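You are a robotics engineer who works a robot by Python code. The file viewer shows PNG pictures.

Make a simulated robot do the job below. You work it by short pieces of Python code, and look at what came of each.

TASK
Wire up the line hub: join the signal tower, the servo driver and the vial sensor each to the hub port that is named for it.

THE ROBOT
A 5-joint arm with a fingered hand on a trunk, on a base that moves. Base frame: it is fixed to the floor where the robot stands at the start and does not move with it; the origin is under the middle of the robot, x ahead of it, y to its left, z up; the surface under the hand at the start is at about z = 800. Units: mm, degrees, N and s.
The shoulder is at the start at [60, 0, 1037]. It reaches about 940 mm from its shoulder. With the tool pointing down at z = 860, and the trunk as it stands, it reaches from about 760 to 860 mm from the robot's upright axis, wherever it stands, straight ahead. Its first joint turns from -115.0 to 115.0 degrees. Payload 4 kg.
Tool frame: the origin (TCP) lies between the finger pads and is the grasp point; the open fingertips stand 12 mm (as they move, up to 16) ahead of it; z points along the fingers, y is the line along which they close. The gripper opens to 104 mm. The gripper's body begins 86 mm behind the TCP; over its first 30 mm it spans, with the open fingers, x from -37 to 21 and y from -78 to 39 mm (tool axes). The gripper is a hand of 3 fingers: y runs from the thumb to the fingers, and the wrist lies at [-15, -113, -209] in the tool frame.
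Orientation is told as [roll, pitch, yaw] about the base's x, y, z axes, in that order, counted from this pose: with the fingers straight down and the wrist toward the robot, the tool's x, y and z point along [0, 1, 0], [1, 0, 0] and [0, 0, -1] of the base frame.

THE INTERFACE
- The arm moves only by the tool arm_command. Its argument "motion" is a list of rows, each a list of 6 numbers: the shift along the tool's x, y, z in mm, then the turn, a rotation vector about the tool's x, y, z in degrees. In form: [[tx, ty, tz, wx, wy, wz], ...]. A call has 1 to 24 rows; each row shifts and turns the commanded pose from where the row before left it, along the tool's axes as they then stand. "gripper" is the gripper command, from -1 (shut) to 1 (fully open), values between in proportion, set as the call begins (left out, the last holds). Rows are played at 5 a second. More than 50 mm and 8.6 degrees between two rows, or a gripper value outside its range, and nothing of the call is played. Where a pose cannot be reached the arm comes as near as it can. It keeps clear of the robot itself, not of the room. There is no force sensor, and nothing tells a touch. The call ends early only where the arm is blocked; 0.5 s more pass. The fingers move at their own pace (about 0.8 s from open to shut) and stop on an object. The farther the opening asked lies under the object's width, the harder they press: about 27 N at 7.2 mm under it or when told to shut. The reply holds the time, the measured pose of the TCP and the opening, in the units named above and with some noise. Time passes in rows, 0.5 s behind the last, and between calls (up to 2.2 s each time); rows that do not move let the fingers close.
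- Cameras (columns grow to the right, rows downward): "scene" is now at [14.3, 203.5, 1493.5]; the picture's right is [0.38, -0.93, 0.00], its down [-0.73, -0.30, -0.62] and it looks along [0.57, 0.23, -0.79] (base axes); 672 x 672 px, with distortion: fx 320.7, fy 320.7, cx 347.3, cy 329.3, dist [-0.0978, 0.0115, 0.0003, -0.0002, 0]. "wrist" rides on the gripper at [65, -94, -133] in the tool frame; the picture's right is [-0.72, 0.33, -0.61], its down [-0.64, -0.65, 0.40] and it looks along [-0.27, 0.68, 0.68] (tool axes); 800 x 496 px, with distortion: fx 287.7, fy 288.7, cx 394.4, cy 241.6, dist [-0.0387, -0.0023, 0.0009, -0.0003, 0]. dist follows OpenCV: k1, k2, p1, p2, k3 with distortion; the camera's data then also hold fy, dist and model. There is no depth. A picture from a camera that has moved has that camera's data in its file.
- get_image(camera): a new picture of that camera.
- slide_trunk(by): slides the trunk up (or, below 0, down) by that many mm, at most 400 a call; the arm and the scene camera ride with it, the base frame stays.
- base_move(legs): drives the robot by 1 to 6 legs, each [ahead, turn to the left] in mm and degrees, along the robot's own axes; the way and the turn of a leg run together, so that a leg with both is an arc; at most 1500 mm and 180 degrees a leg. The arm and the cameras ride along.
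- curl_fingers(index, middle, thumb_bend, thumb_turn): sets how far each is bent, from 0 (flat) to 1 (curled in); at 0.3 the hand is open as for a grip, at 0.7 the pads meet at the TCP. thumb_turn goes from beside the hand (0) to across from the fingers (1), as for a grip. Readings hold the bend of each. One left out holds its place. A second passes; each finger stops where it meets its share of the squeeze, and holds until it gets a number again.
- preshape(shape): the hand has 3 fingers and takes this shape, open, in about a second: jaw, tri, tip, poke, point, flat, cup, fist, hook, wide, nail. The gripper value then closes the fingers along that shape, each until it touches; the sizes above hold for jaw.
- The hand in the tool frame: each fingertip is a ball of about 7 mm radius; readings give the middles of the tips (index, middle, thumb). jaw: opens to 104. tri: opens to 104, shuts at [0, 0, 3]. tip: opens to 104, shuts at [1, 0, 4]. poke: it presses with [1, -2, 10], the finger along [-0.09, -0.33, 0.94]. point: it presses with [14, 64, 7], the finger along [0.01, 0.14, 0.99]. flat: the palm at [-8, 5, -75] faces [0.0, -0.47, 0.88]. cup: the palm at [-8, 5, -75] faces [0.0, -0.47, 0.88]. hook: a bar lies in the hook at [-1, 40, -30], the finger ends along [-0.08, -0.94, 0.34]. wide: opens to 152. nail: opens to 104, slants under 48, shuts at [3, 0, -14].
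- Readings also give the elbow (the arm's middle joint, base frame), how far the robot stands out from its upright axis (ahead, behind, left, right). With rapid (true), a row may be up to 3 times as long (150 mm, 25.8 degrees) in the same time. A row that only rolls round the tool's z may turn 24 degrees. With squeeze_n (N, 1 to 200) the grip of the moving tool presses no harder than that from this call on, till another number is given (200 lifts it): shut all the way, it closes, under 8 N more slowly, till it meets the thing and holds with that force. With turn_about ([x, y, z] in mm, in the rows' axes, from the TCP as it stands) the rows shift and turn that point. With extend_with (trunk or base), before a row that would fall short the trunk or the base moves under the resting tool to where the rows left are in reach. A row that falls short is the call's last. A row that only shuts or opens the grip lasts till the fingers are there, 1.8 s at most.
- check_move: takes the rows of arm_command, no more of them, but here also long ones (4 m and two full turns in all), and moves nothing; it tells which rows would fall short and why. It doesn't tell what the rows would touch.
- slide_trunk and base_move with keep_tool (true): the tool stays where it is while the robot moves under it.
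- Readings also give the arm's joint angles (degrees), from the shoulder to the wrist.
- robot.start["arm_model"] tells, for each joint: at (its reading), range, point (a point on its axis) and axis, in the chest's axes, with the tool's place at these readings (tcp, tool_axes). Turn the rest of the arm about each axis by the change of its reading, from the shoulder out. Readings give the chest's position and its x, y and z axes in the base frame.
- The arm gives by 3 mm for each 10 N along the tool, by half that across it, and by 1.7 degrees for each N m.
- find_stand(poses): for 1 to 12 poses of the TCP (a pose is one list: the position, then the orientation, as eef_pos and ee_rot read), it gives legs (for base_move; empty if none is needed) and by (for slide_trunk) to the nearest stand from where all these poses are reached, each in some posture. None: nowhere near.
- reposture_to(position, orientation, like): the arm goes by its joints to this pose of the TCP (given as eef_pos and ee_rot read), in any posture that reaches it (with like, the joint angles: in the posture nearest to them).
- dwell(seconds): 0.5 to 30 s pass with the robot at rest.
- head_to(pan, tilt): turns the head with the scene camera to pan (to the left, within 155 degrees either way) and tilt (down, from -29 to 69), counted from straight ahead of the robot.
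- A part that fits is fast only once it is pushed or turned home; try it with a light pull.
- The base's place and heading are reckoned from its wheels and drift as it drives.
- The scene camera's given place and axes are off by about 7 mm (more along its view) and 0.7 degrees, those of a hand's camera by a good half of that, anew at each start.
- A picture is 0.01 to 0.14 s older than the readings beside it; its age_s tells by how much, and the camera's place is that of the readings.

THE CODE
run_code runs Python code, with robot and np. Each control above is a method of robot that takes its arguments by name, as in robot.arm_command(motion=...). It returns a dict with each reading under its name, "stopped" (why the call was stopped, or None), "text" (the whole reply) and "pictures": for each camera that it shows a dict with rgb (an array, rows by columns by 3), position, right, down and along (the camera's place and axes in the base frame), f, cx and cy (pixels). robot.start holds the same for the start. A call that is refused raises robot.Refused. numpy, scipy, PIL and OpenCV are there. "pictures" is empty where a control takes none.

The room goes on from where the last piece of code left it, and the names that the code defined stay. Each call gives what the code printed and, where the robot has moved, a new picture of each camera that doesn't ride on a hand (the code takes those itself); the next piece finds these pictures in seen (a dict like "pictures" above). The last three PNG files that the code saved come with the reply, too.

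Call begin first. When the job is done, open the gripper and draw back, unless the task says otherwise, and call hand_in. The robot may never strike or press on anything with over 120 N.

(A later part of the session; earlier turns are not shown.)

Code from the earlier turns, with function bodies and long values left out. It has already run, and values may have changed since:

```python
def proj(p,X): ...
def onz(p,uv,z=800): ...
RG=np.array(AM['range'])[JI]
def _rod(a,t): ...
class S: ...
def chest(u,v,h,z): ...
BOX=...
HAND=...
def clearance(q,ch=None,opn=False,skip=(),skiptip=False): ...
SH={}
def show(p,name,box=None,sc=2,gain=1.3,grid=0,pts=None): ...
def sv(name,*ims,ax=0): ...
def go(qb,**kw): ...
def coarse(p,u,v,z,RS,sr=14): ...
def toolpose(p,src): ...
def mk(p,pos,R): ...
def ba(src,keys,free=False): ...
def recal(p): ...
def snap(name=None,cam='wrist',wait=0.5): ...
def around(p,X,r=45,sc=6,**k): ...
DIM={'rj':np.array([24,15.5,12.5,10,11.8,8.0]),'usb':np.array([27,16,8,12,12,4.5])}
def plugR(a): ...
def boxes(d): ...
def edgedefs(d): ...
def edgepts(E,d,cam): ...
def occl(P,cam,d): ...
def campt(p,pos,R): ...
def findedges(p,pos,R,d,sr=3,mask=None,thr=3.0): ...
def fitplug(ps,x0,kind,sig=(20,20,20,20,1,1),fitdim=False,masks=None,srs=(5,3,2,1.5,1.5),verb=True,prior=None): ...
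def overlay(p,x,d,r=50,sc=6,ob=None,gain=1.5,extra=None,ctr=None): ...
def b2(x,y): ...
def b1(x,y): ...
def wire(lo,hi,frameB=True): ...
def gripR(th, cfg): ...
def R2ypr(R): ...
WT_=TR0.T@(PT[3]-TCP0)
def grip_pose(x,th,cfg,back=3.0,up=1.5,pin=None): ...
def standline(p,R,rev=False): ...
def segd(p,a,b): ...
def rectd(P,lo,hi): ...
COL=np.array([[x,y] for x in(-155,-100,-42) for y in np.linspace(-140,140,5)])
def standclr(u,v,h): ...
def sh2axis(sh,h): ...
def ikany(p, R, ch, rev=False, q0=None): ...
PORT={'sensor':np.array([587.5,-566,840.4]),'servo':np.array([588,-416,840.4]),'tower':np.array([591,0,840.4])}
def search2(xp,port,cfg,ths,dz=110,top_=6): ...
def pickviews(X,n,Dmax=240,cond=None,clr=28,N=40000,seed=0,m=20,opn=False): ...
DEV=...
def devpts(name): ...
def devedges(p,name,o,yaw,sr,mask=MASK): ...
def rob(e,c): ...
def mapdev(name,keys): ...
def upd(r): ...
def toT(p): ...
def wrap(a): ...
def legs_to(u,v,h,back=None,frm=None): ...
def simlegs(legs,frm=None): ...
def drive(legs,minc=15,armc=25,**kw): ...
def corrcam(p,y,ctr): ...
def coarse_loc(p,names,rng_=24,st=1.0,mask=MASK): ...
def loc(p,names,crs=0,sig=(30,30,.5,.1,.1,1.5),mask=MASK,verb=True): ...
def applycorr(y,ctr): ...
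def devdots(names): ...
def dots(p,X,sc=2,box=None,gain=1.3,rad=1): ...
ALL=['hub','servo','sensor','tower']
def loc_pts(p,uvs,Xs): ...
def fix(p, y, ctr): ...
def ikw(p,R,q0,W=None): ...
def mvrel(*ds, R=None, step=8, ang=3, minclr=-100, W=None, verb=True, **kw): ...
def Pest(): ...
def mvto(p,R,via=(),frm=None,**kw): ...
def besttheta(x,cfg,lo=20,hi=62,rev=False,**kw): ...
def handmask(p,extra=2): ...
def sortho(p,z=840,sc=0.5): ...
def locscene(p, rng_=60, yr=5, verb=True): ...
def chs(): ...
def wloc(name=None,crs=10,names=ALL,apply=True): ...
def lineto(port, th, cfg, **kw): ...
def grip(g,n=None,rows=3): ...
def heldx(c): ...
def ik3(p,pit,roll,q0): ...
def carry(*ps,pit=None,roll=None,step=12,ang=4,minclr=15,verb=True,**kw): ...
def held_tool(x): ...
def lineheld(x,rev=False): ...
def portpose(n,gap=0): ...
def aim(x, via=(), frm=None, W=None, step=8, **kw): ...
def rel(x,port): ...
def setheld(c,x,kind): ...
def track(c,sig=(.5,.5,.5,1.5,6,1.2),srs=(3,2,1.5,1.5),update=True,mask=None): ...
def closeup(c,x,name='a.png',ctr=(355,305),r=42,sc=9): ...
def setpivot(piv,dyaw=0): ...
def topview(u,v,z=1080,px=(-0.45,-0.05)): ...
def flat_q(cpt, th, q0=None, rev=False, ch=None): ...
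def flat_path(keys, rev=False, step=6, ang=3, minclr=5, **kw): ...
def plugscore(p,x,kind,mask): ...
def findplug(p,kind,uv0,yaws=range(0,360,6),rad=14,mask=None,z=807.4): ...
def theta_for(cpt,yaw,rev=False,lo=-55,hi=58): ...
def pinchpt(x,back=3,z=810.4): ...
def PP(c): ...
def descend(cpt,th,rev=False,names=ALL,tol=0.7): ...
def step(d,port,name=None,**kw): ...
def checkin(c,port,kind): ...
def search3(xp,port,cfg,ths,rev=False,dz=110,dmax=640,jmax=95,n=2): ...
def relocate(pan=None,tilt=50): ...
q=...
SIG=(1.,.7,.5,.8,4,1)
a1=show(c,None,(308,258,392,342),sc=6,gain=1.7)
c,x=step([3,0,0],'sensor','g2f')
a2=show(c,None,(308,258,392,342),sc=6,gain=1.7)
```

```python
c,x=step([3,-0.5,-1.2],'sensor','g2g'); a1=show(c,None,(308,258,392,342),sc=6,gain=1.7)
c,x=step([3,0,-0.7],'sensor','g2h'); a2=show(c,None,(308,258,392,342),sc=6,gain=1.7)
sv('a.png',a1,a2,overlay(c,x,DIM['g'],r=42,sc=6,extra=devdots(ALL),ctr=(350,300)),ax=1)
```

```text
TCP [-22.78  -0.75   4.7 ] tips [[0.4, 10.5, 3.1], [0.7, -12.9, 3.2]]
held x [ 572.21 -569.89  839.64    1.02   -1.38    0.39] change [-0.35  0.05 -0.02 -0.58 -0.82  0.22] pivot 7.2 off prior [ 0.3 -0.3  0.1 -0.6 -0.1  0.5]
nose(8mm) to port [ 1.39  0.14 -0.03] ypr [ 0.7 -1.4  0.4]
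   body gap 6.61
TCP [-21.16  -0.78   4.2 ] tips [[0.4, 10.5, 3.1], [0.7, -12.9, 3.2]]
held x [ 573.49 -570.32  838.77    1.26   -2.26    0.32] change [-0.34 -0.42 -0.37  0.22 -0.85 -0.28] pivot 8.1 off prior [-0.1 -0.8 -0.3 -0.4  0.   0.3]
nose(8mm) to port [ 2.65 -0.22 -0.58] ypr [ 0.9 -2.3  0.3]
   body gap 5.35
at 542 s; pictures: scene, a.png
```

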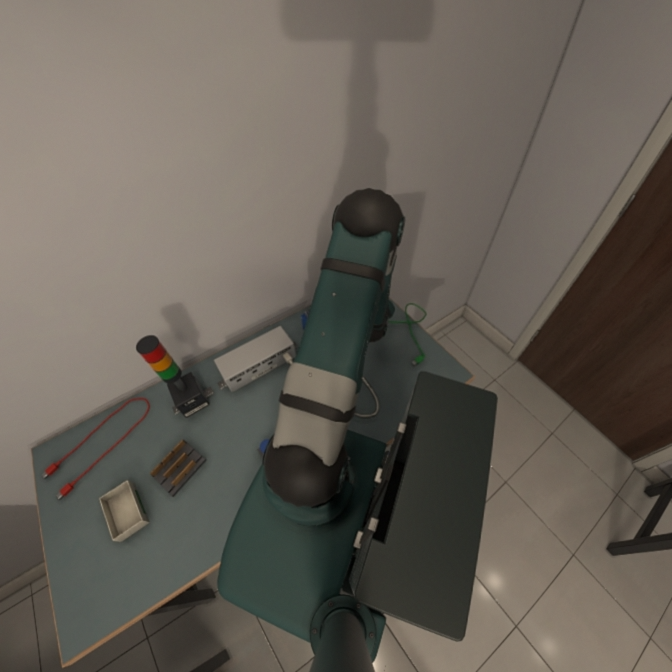

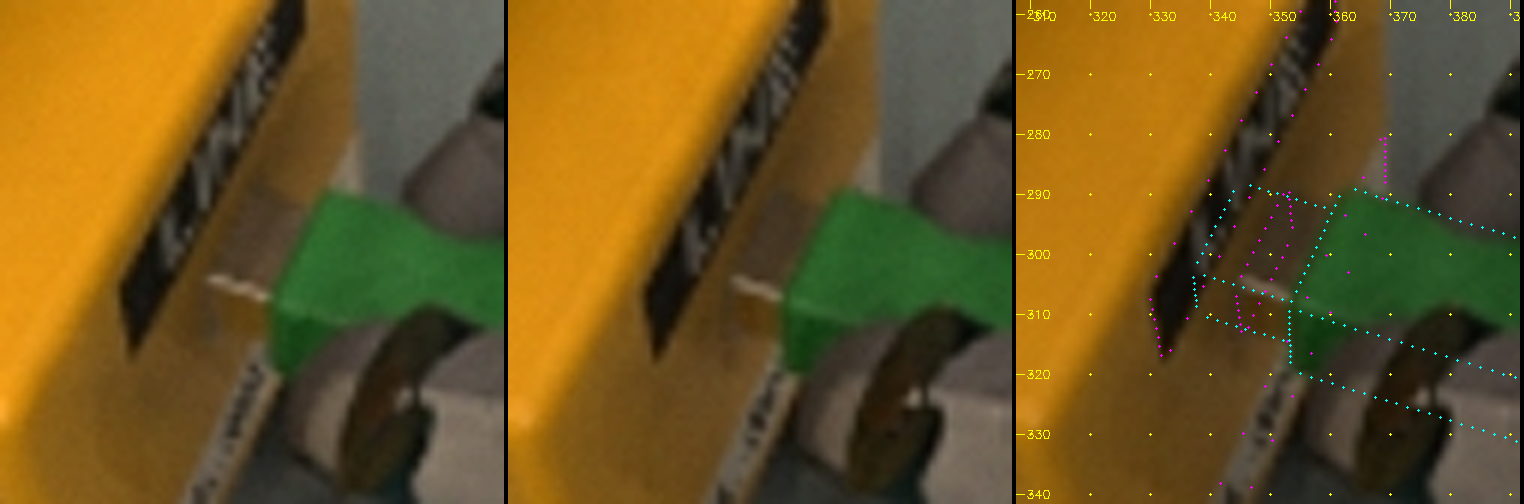

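```python
c,x=step([3,0,0.2],'sensor','g2i'); a1=show(c,None,(318,258,402,342),sc=6,gain=1.7)
c,x=step([3,0,0],'sensor','g2j'); a2=show(c,None,(318,258,402,342),sc=6,gain=1.7)
sv('a.png',a1,a2,overlay(c,x,DIM['g'],r=42,sc=6,extra=devdots(ALL),ctr=(360,300)),ax=1)
```

```text
TCP [-19.65  -0.8    4.78] tips [[0.4, 10.5, 3.1], [-0.1, -12.8, 3.3]]
held x [ 574.24 -570.25  839.48    1.13   -1.3     0.42] change [-0.77  0.08  0.13 -0.15  1.05  0.05] pivot 6.7 off prior [-0.8 -0.7 -0.1 -0.5 -0.4  0.3]
nose(8mm) to port [ 3.41 -0.19 -0.23] ypr [ 0.8 -1.3  0.4]
   body gap 4.59
TCP [-15.56  -0.74   4.71] tips [[0.4, 10.5, 3.1], [-0.1, -12.8, 3.3]]
held x [ 578.38 -570.29  839.38    1.68   -0.4     0.48] change [ 0.03 -0.13 -0.04  0.33  1.06 -0.12] pivot 5.9 off prior [-0.7 -0.8 -0.2 -0.2 -0.1  0.1]
nose(8mm) to port [ 7.55 -0.06 -0.65] ypr [ 1.3 -0.4  0.5]
   body gap 0.45
at 545 s; pictures: scene, a.png
```

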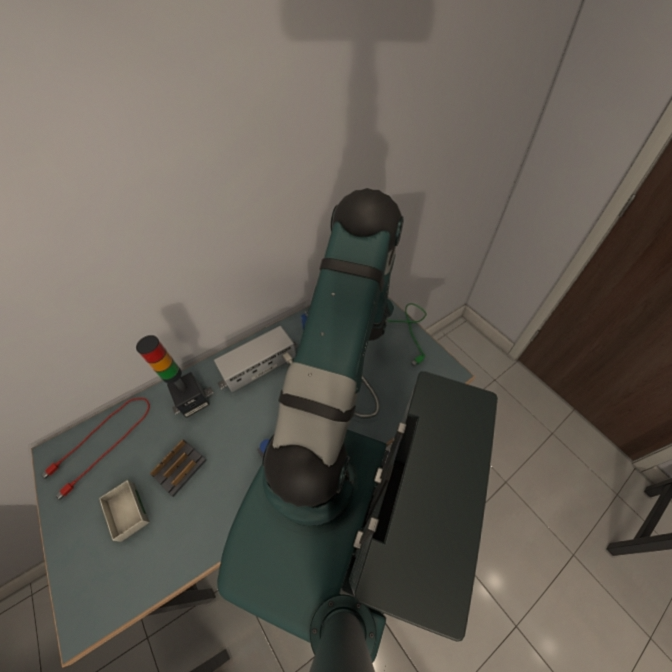

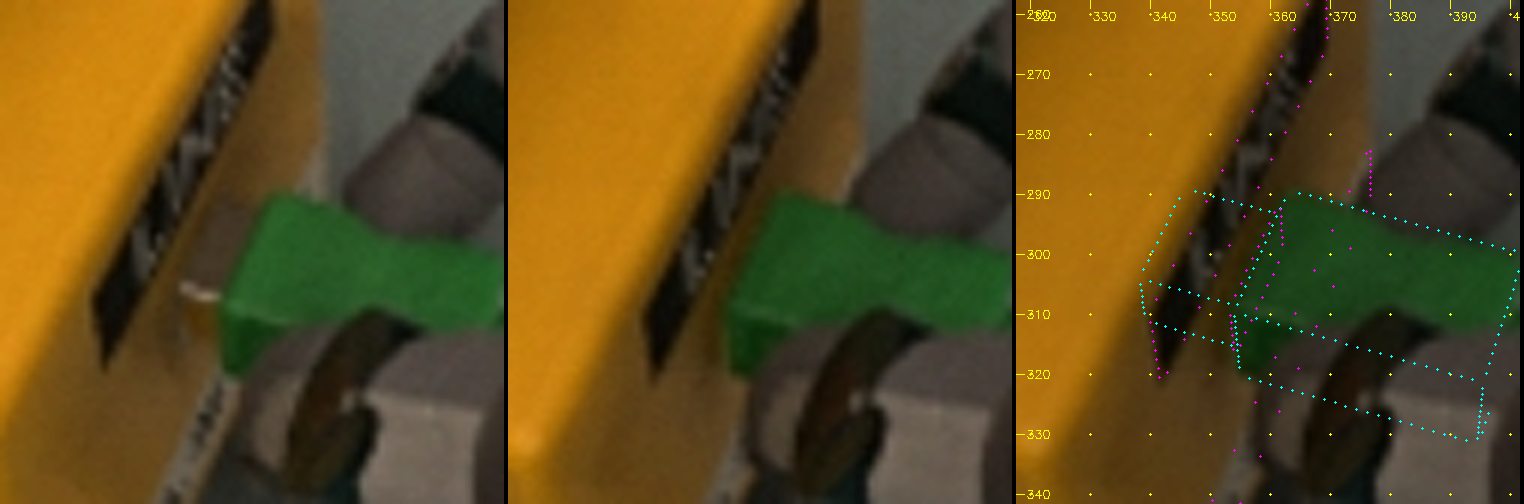

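```python
c,x=step([2.5,0,0],'sensor','g2k'); a1=show(c,None,(318,258,402,342),sc=6,gain=1.7)
c,x=step([-5,0.2,1.6],'sensor','g2l'); a2=show(c,None,(318,258,402,342),sc=6,gain=1.7)
c,x=step([-2,0,0],'sensor','g2m'); a3=show(c,None,(318,258,402,342),sc=6,gain=1.7)
sv('a.png',a1,a2,a3,ax=1)
```

```text
TCP [-14.7   -0.62   4.66] tips [[0.4, 10.5, 3.1], [-0.6, -12.4, 1.6]]
held x [ 578.56 -570.39  839.36    0.92    0.74    0.17] change [-0.7  -0.2   0.02 -0.75  1.32 -0.03] pivot 4.7 off prior [-1.4 -1.  -0.1 -1.   0.  -0. ]
nose(8mm) to port [ 7.73 -0.44 -1.08] ypr [0.6 0.7 0.2]
   body gap 0.27
TCP [-15.68  -0.7    5.01] tips [[0.4, 10.5, 3.1], [1.3, -12.3, 3.6]]
held x [ 578.39 -569.99  839.72    1.25    1.75    0.05] change [ 0.82  0.49  0.02  0.28  0.98 -0.1 ] pivot 4.2 off prior [-0.5 -0.5 -0.1 -0.7  0.6 -0.1]
nose(8mm) to port [ 7.56  0.09 -1.09] ypr [0.9 1.8 0.1]
   body gap 0.44
TCP [-16.26  -0.69   5.21] tips [[0.4, 10.5, 3.1], [1.3, -12.3, 3.6]]
held x [ 578.25 -570.27  840.01    1.18    4.06   -0.11] change [ 0.43 -0.28  0.1   0.09  2.29 -0.06] pivot 4.0 off prior [-0.1 -0.8 -0.  -0.6  2.6 -0.2]
nose(8mm) to port [ 7.37 -0.23 -1.63] ypr [ 0.8  4.1 -0.1]
   body gap 0.63
at 548 s; pictures: scene, a.png
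```

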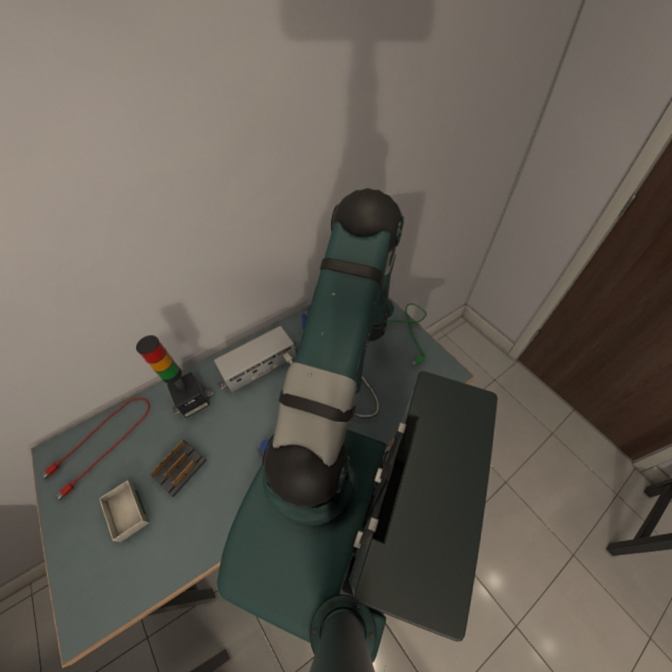

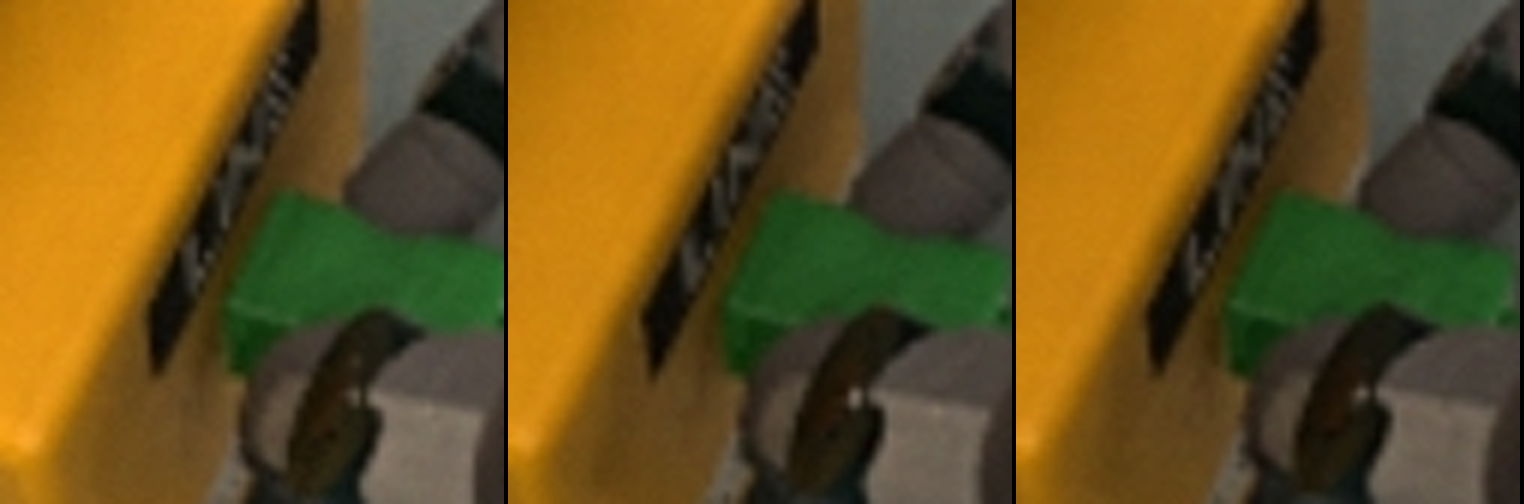

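```python
c,x=step([6,0,-1.2],'sensor','g2n')
c,x=step([-4,0,1.0],'sensor','g2o')
grip(-0.45,rows=4)
mvrel([-6,0,14],[-40,0,45])
c=wloc('g2p',crs=2,names=['sensor','servo']); xx=checkin(c,'sensor','g')
uv=proj(c,PORT['sensor'])[0]
sv('a.png',overlay(c,xx,DIM['g'],r=42,sc=8,extra=devdots(ALL)),around(c,xx[:3],r=42,sc=8,gain=1.7) if False else show(c,None,(uv[0]-32,uv[1]-42,uv[0]+52,uv[1]+42),sc=8,gain=1.7),ax=1)
show(c,'b.png',sc=1.6)
```

```text
TCP [-14.68  -0.78   5.  ] tips [[0.4, 10.5, 3.1], [0.1, -13.0, 3.1]]
held x [ 578.39 -570.08  839.73    1.15    2.36    0.33] change [-1.44  0.24 -0.08 -0.12 -1.64  0.08] pivot 3.0 off prior [-1.5 -0.6 -0.1 -0.7 -0.  -0.2]
nose(8mm) to port [ 7.55 -0.05 -1.3 ] ypr [0.8 2.4 0.3]
   body gap 0.45
TCP [-15.66  -0.86   5.05] tips [[0.4, 10.5, 3.1], [1.1, -13.1, 2.6]]
held x [ 578.87 -570.27  839.64    1.5     0.19    0.68] change [ 1.47 -0.09 -0.13  0.28 -2.2   0.55] pivot 4.8 off prior [-0.1 -0.7 -0.2 -0.4 -0.5  0.5]
nose(8mm) to port [ 8.04 -0.1  -0.6 ] ypr [1.1 0.2 0.7]
   body gap -0.04
grip -0.45 None gap 29.8 [[-0.2, 21.8, 3.4], [-9.2, -3.5, -46.2], [0.6, -21.9, 3.5]] None
mv [-40.   0.  45.] rot err [-1.   1.4 -2. ] clr (np.float64(28.7), 'sensor', 6) p [ 534.827 -570.606  890.8  ] gap 29.8
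loc [ 0.304 -0.149 -0.151 -0.026  0.039  0.201] sd [0.23 0.27 0.46 0.1  0.09 0.23] n [71, 0] rms 0.44
base now [ 160.887 -188.805   34.401]
nose(8mm) to port [ 7.71 -0.27 -0.58] ypr [-0.8  1.5  0.9]
sensor body gap 0.29
at 555 s; pictures: scene, a.png, b.png
```

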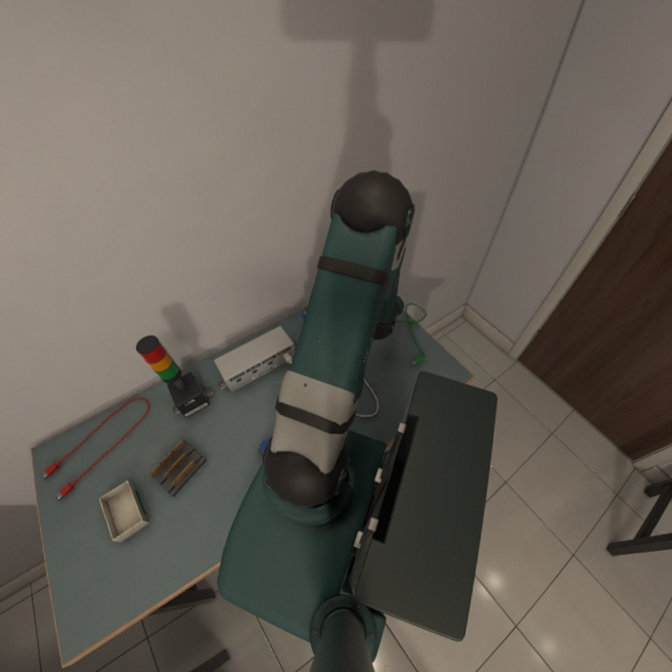

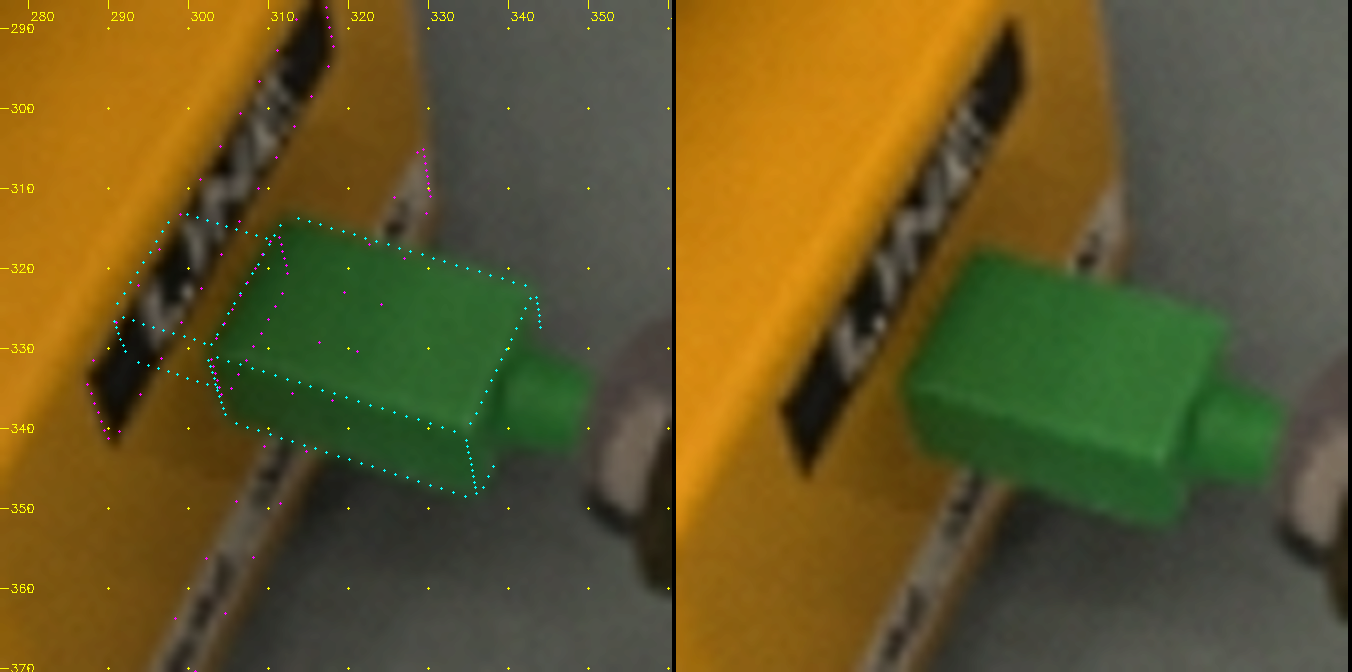

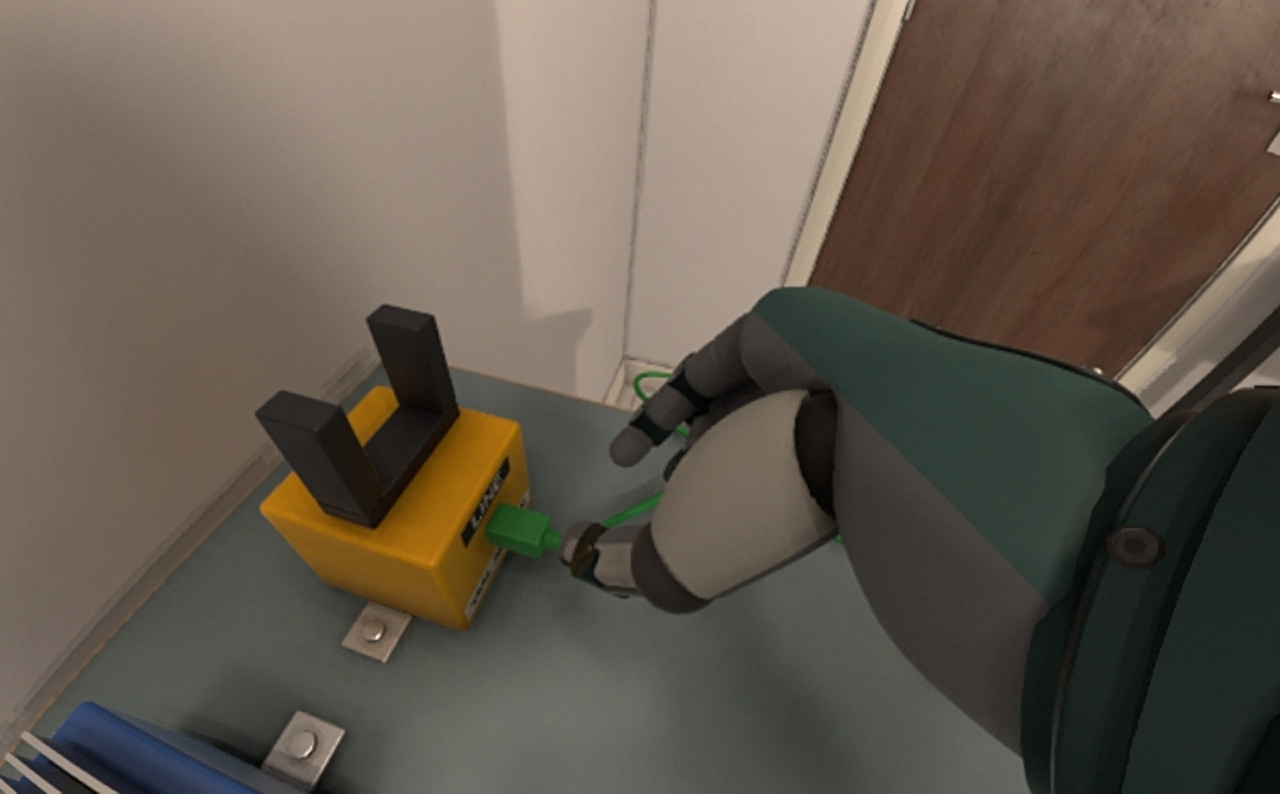

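```python
print({k:(v if not isinstance(v,(list,np.ndarray)) else np.round(v,1).tolist()) for k,v in DEV['sensor'].items()})
print({k:(v if not isinstance(v,(list,np.ndarray)) else np.round(v,1).tolist()) for k,v in DEV['hub'].items()})
BOX['pg2']=([545,-580,825],[592,-560,850])
mvrel([-20,0,90],step=15)
q=topview(450,-590,1120); print(q,clearance(q)); go(q,opn=False)
c=wloc('top3',crs=5,names=['sensor','servo'],apply=False); show(c,'a.png',sc=1.9)
```

```text
Traceback (most recent call last):
  File "code104", line 1, in <module>
    print({k:(v if not isinstance(v,(list,np.ndarray)) else np.round(v,1).tolist()) for k,v in DEV['sensor'].items()})
                                                            ~~~~~~~~^^^^^
ValueError: setting an array element with a sequence. The requested array has an inhomogeneous shape after 2 dimensions. The detected shape was (3, 6) + inhomogeneous part.
at 555 s; pictures: none, as the robot has not moved
```

```python
print(DEV['sensor']); print(DEV['hub']); print(DEV['tower'])
BOX['pg2']=([545,-580,825],[592,-560,850])
mvrel([-20,0,90],step=15)
q=topview(450,-590,1120); print(q,clearance(q)); go(q,opn=False)
c=wloc('top3',crs=5,names=['sensor','servo'],apply=False); show(c,'a.png',sc=1.9)
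```

```text
{'o': array([ 591.518, -569.67 ,  840.174]), 'yaw': 0.36, 'R': [(0, 0, np.float64(13.178529057864836), 9.1, 1, (0.6, 0.4, 0)), (0, 19, np.float64(41.448045758161925), 11.7, 1, (0.6, 0.4, 0)), (0, -25.9, np.float64(67.96875009095413), 12, -1, (0, 0, 1))]}
{'o': array([ 590.062, -205.789,  840.247]), 'yaw': 0.36, 'R': [(72, 0, np.float64(13.041361373523072), 9.1, 1, (0.3333333333333333, 0.3333333333333333, 0.3333333333333333)), (24, 0, np.float64(13.077357698345704), 9.1, 1, (0.3333333333333333, 0.3333333333333333, 0.3333333333333333)), (-24, 0, np.float64(13.10139311208449), 9.1, 1, (0.3333333333333333, 0.3333333333333333, 0.3333333333333333)), (72, 19, np.float64(41.807350496202524), 11.7, 1, (0.3333333333333333, 0.3333333333333333, 0.3333333333333333)), (24, 19, np.float64(41.76900245133319), 11.7, 1, (0.3333333333333333, 0.3333333333333333, 0.3333333333333333)), (-24, 19, np.float64(41.756465467340945), 11.7, 1, (0.3333333333333333, 0.3333333333333333, 0.3333333333333333)), (-72, 19, np.float64(41.72169588563941), 11.7, 1, (0.3333333333333333, 0.3333333333333333, 0.3333333333333333)), (0, -25.9, np.float64(79.96462996301541), 12, -1, (0.3333333333333333, 0.3333333333333333, 0.3333333333333333))]}
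{'o': array([588.6,  -0.6, 840.2]), 'yaw': 0.36, 'R': [(0, 0, 12.7, 8.7, 1, (0.3333333333333333, 0.3333333333333333, 0.3333333333333333)), (0, -25.9, np.float64(64.5), 12, -1, (0.3333333333333333, 0.3333333333333333, 0.3333333333333333))]}
mv [-20.   0.  90.] rot err [-0.5  0.8 -1.1] clr (np.float64(78.7), 'pg2', 6) p [ 516.059 -571.388  980.5  ] gap 29.8
[100.493  40.239  85.913  46.585 -41.097] (np.float64(152.5), 'table', 0)
q [100.4  40.3  85.7  46.8 -41.3] err [-0.093  0.061 -0.213  0.215 -0.203] p [ 422.095 -662.33   964.4  ] clr (np.float64(97.1), 'prongs', 0)
loc [-1.24   1.621 -0.002  0.019  0.021 -0.186] sd [0.39 0.37 0.4  0.08 0.09 0.08] n [78, 21] rms 0.55
at 561 s; pictures: scene, a.png
```

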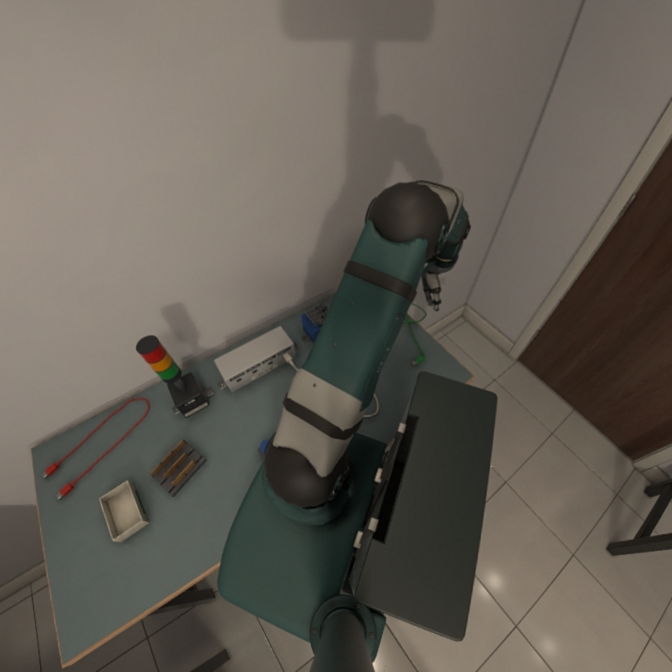

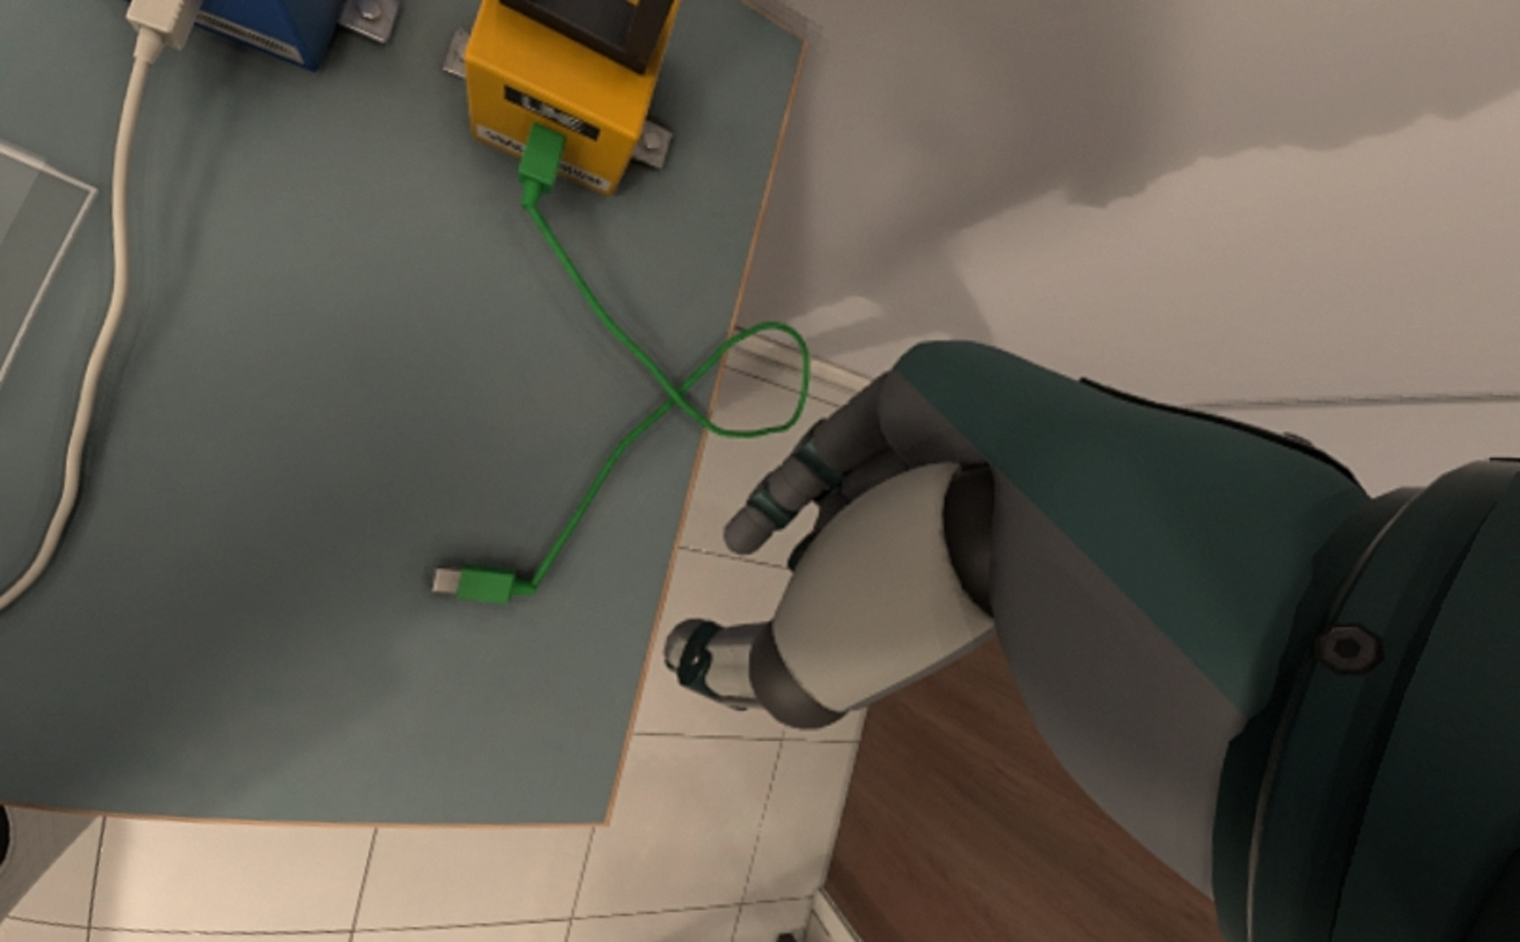

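```python
DEV['sensor']['R']=DEV['sensor']['R'][1:]
c=SH['top3']
xg1=findplug(c,'g',(486/1.9,585/1.9)); print(xg1)
```

```text
plug [241.789 293.895 807.4     0.      0.      0.   ] sd [ 5.   5.   0.2 10.   0.3  0.3]  n [0] rms 0.0
[241.789 293.895 807.4     0.      0.      0.   ]
at 561 s; pictures: none, as the robot has not moved
```

```python
uv0=onz(c,[486/1.9,585/1.9],807.4)[0]; print(uv0)
xg1=findplug(c,'g',uv0[:2],rad=8); print(xg1)
sv('a.png',overlay(c,xg1,DIM['g'],r=40,sc=8))
search3(xg1,'hSENSOR','B',[40,45,50,55],rev=True,dmax=680,jmax=105)
```

```text
[ 368.683 -599.024  807.4  ]
plug [ 369.145 -597.728  807.412   89.785    0.075    0.008] sd [0.148 0.079 0.198 0.592 0.286 0.297]  n [76] rms 0.75
[ 369.145 -597.728  807.412   89.785    0.075    0.008]
at 561 s; pictures: a.png
```

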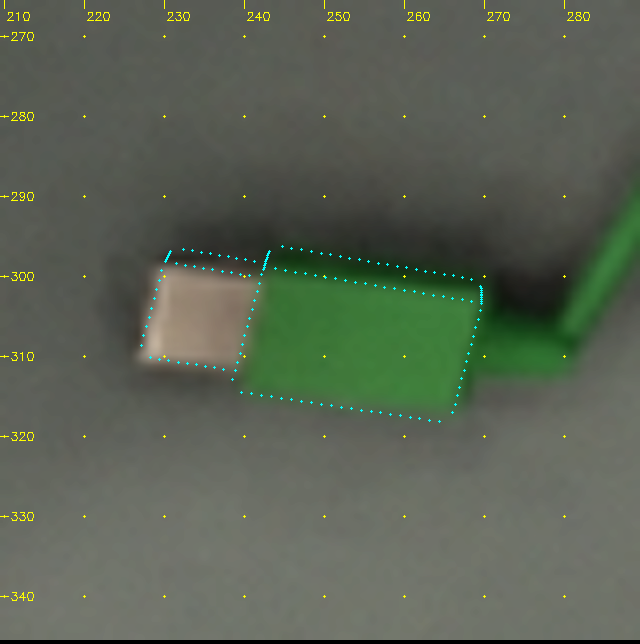

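```python
print(COL); print(HAND); print(RG)
for th in (42,46,50,54):
    p_,R_=grip_pose(portpose('hSENSOR'),th,'B'); w,a=standline(p_,R_); print('th',th,'wrist',w.round(),(p_+R_@WT_)[2].round(),'dir',round(np.degrees(np.arctan2(a[1],a[0])),1))
    for h in (-60,-45,-30,-15,0,20,45):
        o=[]
        for d in range(300,720,10):
            A=sh2axis(w-a*d,h); cl=standclr(*A,h)
            if cl>25:
                ch=chest(A[0],A[1],h,1036+110); q,e,er=ikany(p_,R_,ch)
                if e<.5: o.append((d,A.round().tolist(),round(cl),q.round().tolist(),clearance(q,ch,skiptip=True)))
        if o: print('  h',h,o[0],'...',o[-1][:3])
```

```text
[[-155. -140.]
 [-155.  -70.]
 [-155.    0.]
 [-155.   70.]
 [-155.  140.]
 [-100. -140.]
 [-100.  -70.]
 [-100.    0.]
 [-100.   70.]
 [-100.  140.]
 [ -42. -140.]
 [ -42.  -70.]
 [ -42.    0.]
 [ -42.   70.]
 [ -42.  140.]]
[([0, 0, 3], 8), ([0, -24, -20], 11), ([0, -36, -50], 14), ([0, -42, -80], 24), ([2, 22, -12], 9), ([-10, 4, -36], 11), ([-3, 35, -36], 14), ([-3, 28, -70], 20), ([-6, 0, -100], 30), ([-8, -45, -110], 32), ([-10, -45, -140], 42), ([-12, -80, -170], 48), ([-15, -113, -209], 58), ([65, -90, -135], 24), ([35, -80, -145], 20)]
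[[-112.  112.]
 [ -18.  155.]
 [   2.  147.]
 [-115.  115.]
 [-172.  172.]]
th 42 wrist [ 443. -248.] 1010.0 dir 48.8
  h -60 (700, [-48.0, -722.0], 32, [-109.0, 97.0, 12.0, 9.0, -57.0], (np.float64(2.7), 'vials', 13)) ... (710, [-55.0, -730.0], 40)
  h -45 (680, [-48.0, -717.0], 30, [-94.0, 89.0, 25.0, 13.0, -56.0], (np.float64(22.9), 'vials', 13)) ... (710, [-67.0, -739.0], 54)
  h -30 (660, [-44.0, -714.0], 26, [-79.0, 80.0, 42.0, 4.0, -56.0], (np.float64(22.9), 'vials', 13)) ... (710, [-77.0, -752.0], 67)
  h -15 (650, [-43.0, -721.0], 27, [-64.0, 77.0, 48.0, 1.0, -56.0], (np.float64(22.9), 'vials', 13)) ... (710, [-83.0, -766.0], 77)
  h 0 (650, [-45.0, -737.0], 33, [-49.0, 77.0, 48.0, 1.0, -56.0], (np.float64(22.9), 'vials', 13)) ... (710, [-85.0, -782.0], 84)
  h 20 (640, [-35.0, -750.0], 26, [-29.0, 75.0, 53.0, -2.0, -56.0], (np.float64(22.9), 'vials', 13)) ... (710, [-81.0, -802.0], 88)
  h 45 (650, [-28.0, -779.0], 29, [-4.0, 77.0, 48.0, 1.0, -56.0], (np.float64(22.9), 'vials', 13)) ... (710, [-67.0, -824.0], 84)
th 46 wrist [ 432. -248.] 1000.0 dir 46.7
  h -60 (660, [-51.0, -676.0], 28, [-107.0, 81.0, 41.0, 1.0, -60.0], (np.float64(12.4), 'vials', 13)) ... (700, [-78.0, -705.0], 58)
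  h -45 (640, [-50.0, -671.0], 26, [-92.0, 76.0, 52.0, -5.0, -60.0], (np.float64(12.4), 'vials', 13)) ... (700, [-91.0, -715.0], 72)
  h -30 (630, [-52.0, -676.0], 29, [-77.0, 74.0, 56.0, -7.0, -60.0], (np.float64(12.4), 'vials', 13)) ... (700, [-100.0, -727.0], 84)
  h -15 (620, [-52.0, -684.0], 29, [-62.0, 72.0, 61.0, -9.0, -60.0], (np.float64(12.4), 'vials', 13)) ... (700, [-106.0, -742.0], 93)
  h 0 (610, [-47.0, -692.0], 25, [-47.0, 71.0, 64.0, -11.0, -60.0], (np.float64(12.4), 'vials', 13)) ... (700, [-108.0, -757.0], 99)
  h 20 (620, [-50.0, -720.0], 33, [-27.0, 72.0, 61.0, -9.0, -60.0], (np.float64(12.4), 'vials', 13)) ... (700, [-105.0, -778.0], 101)
  h 45 (630, [-43.0, -749.0], 33, [-2.0, 74.0, 57.0, -7.0, -60.0], (np.float64(12.4), 'vials', 13)) ... (700, [-91.0, -800.0], 95)
th 50 wrist [ 421. -248.] 990.0 dir 44.9
  h -60 (630, [-55.0, -641.0], 30, [-105.0, 76.0, 55.0, -10.0, -63.0], (np.float64(2.2), 'vials', 13)) ... (690, [-98.0, -683.0], 75)
  h -45 (610, [-54.0, -636.0], 29, [-90.0, 72.0, 63.0, -14.0, -63.0], (np.float64(2.2), 'vials', 13)) ... (690, [-110.0, -693.0], 88)
  h -30 (600, [-56.0, -642.0], 31, [-75.0, 70.0, 67.0, -16.0, -63.0], (np.float64(2.3), 'vials', 13)) ... (690, [-120.0, -705.0], 99)
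  h -15 (590, [-55.0, -649.0], 30, [-60.0, 69.0, 70.0, -18.0, -63.0], (np.float64(2.3), 'vials', 13)) ... (690, [-126.0, -720.0], 107)
  h 0 (580, [-50.0, -657.0], 25, [-45.0, 67.0, 74.0, -20.0, -63.0], (np.float64(2.3), 'vials', 13)) ... (690, [-128.0, -735.0], 112)
  h 20 (590, [-53.0, -685.0], 31, [-25.0, 69.0, 70.0, -18.0, -63.0], (np.float64(2.3), 'vials', 13)) ... (690, [-124.0, -756.0], 114)
  h 45 (600, [-46.0, -714.0], 28, [0.0, 70.0, 67.0, -16.0, -63.0], (np.float64(2.3), 'vials', 13)) ... (690, [-110.0, -777.0], 106)
th 54 wrist [ 411. -248.] 979.0 dir 43.3
  h -60 (590, [-48.0, -601.0], 26, [-103.0, 70.0, 69.0, -22.0, -66.0], (np.float64(-6.8), 'vials', 13)) ... (690, [-121.0, -670.0], 97)
  h -45 (580, [-53.0, -604.0], 30, [-88.0, 69.0, 73.0, -24.0, -66.0], (np.float64(-6.8), 'vials', 13)) ... (690, [-133.0, -679.0], 110)
  h -30 (560, [-48.0, -602.0], 26, [-73.0, 66.0, 79.0, -27.0, -66.0], (np.float64(-6.8), 'vials', 13)) ... (690, [-143.0, -692.0], 120)
  h -15 (560, [-54.0, -617.0], 30, [-58.0, 66.0, 79.0, -27.0, -66.0], (np.float64(-6.8), 'vials', 13)) ... (690, [-149.0, -706.0], 128)
  h 0 (560, [-56.0, -632.0], 31, [-43.0, 66.0, 79.0, -27.0, -66.0], (np.float64(-6.8), 'vials', 13)) ... (690, [-151.0, -722.0], 133)
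  h 20 (560, [-53.0, -653.0], 28, [-23.0, 66.0, 79.0, -27.0, -66.0], (np.float64(-6.8), 'vials', 13)) ... (690, [-147.0, -742.0], 133)
  h 45 (580, [-53.0, -689.0], 31, [2.0, 69.0, 73.0, -24.0, -66.0], (np.float64(-6.8), 'vials', 13)) ... (690, [-133.0, -764.0], 125)
at 561 s; pictures: none, as the robot has not moved
```

```python
go(np.array([100,8,120,0,0.]),opn=False)
drive([[-340,0]])
L=legs_to(-122,-694,-20,back=True); print(L)
```

```text
q [100.    7.7 120.4  -0.3   0.2] err [ 0.  -0.3  0.4 -0.3  0.2] p [ 449.551 -648.9   1115.9  ] clr (np.float64(153.0), 'table', 0)
legs [[-340.0, 0.0]] base clr 40 arm clr (np.float64(234.2), 'vials', 'upper')
stopped None base [-117.263 -378.049   34.716] want [-119.533 -381.065   34.401]
[[0, np.float64(54.42467054771629)], [np.float64(-315.98623566743584), 0], [0, np.float64(-109.1411263638364)]]
at 566 s; pictures: scene
```

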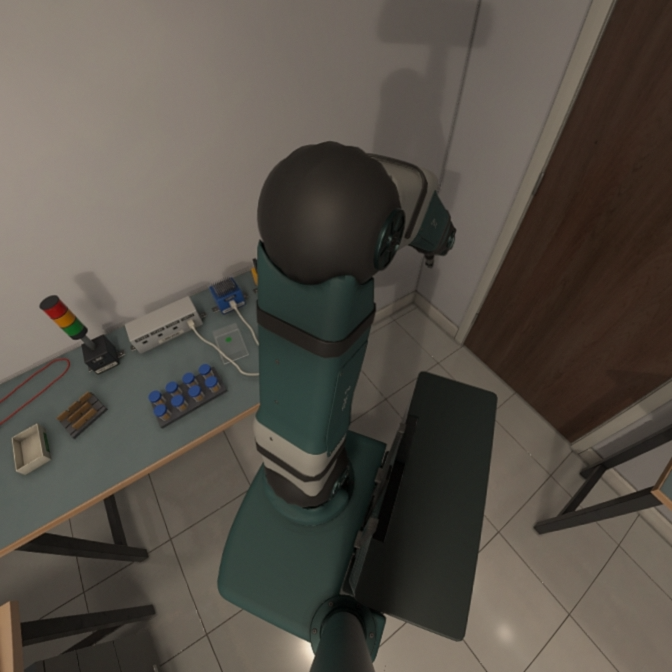

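```python
drive(L)
ps=relocate(); print(S.base)
show(ps,'a.png',sc=2,pts=proj(ps,np.array(list(PORT.values()))))
```

```text
legs [[0.0, 54.4], [-316.0, 0.0], [0.0, -109.1]] base clr 96 arm clr (np.float64(257.0), 'prongs', 0)
stopped None base [-115.776 -688.582  -19.28 ] want [-122. -694.  -20.]
scene loc [-15.772   3.043   1.911] 4436.818966039022 [4134, 3564, 3393]
base now [-126.427 -694.26   -18.561]
[-126.427 -694.26   -18.561]
at 578 s; pictures: scene, a.png
```

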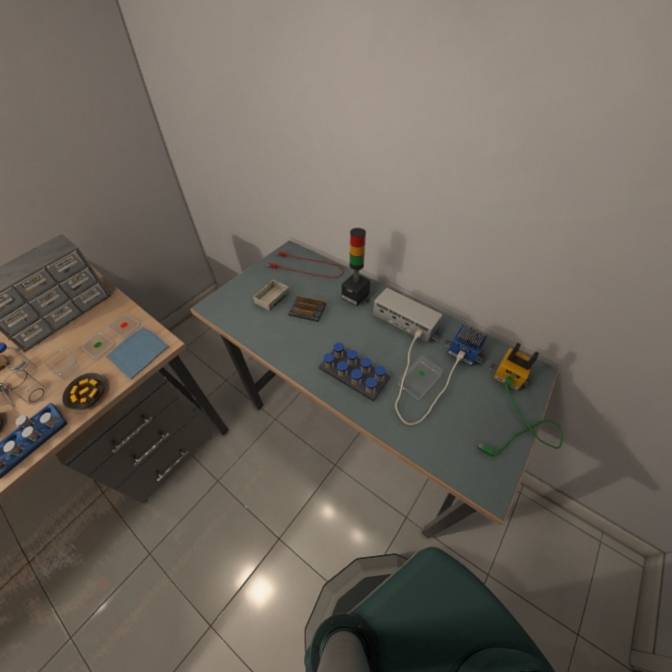

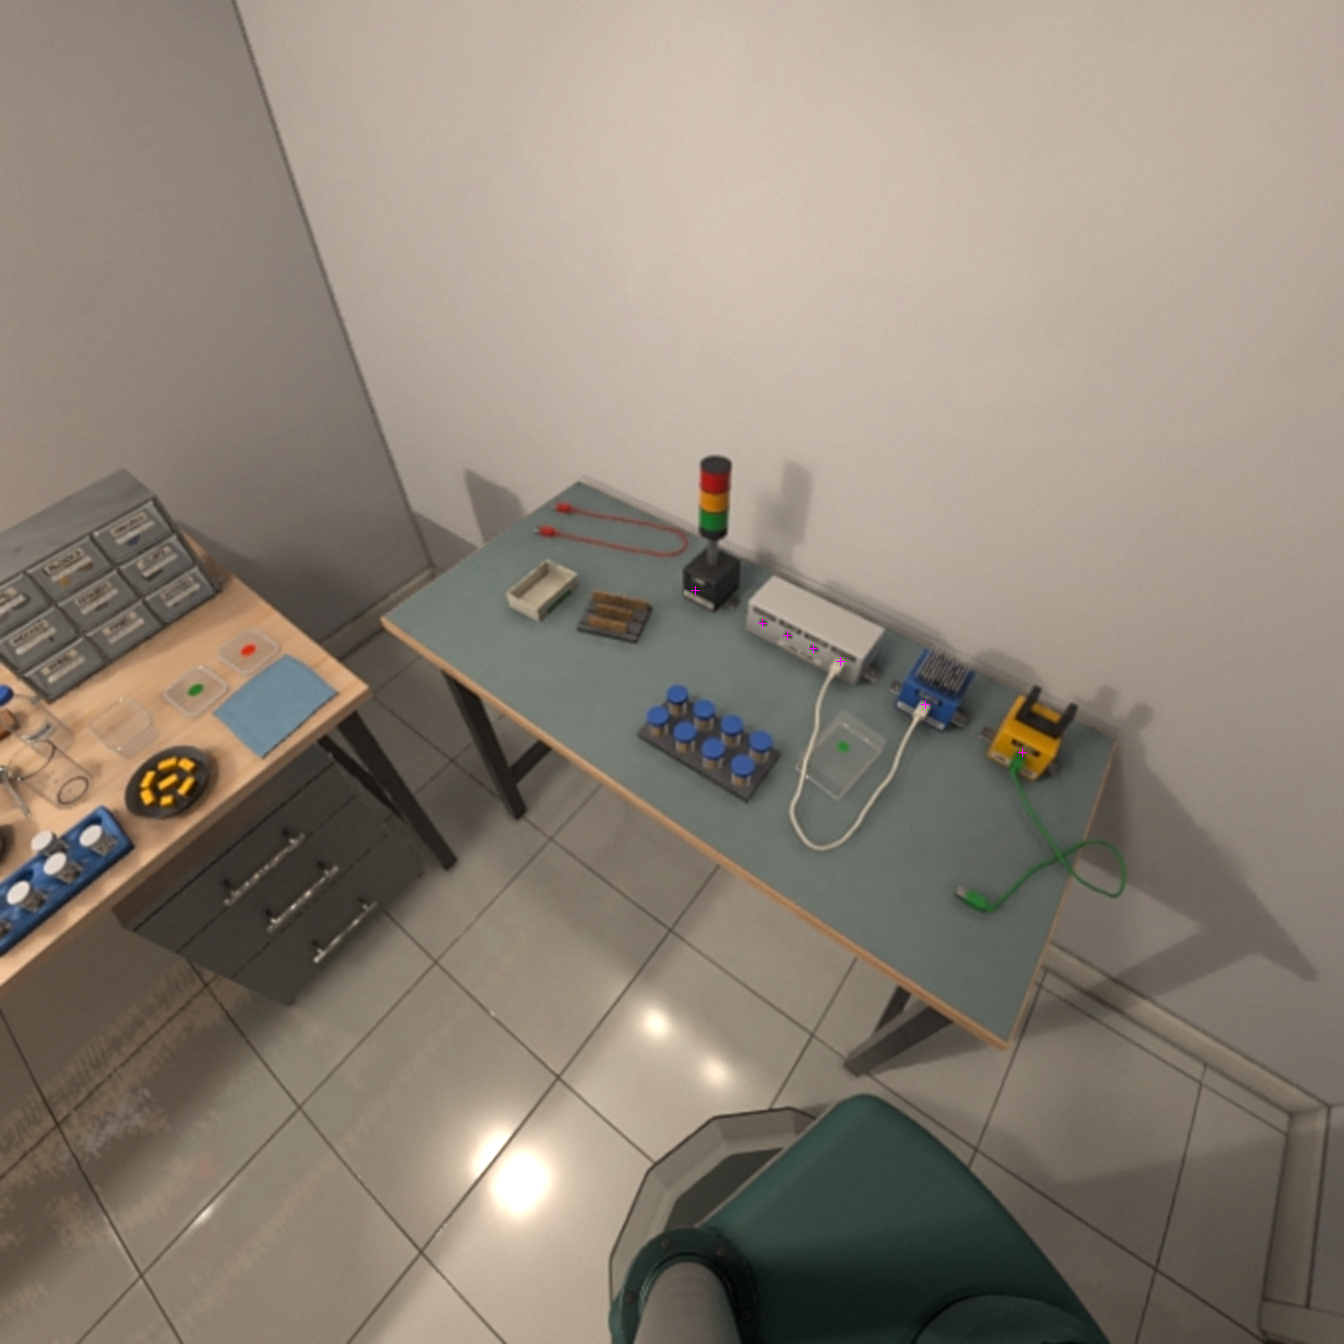

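```python
q=topview(400,-480,1150); print(q,clearance(q)); go(q,opn=False)
c=wloc('top4',crs=12); show(c,'a.png',sc=1.9)
print(lineto('hSENSOR',44,'B'))
```

```text
[-40.334  42.263  76.762  53.728 -41.148] (np.float64(138.6), 'fins', 6)
q [-40.3  42.   77.3  53.2 -41.4] err [ 0.034 -0.263  0.538 -0.528 -0.252] p [ 469.374 -509.713  993.9  ] clr (np.float64(108.1), 'prongs', 6)
loc [-3.257 -0.72  -0.65  -0.133  0.047  0.635] sd [0.87 0.57 0.45 0.08 0.1  0.13] n [106, 8, 0, 0] rms 0.54
base now [-127.438 -701.462  -17.926]
(np.float64(63.36150888566452), np.float64(664.6844572763556), array([ -67.153, -720.964]), np.float64(50.12659774970672))
at 589 s; pictures: scene, a.png
```

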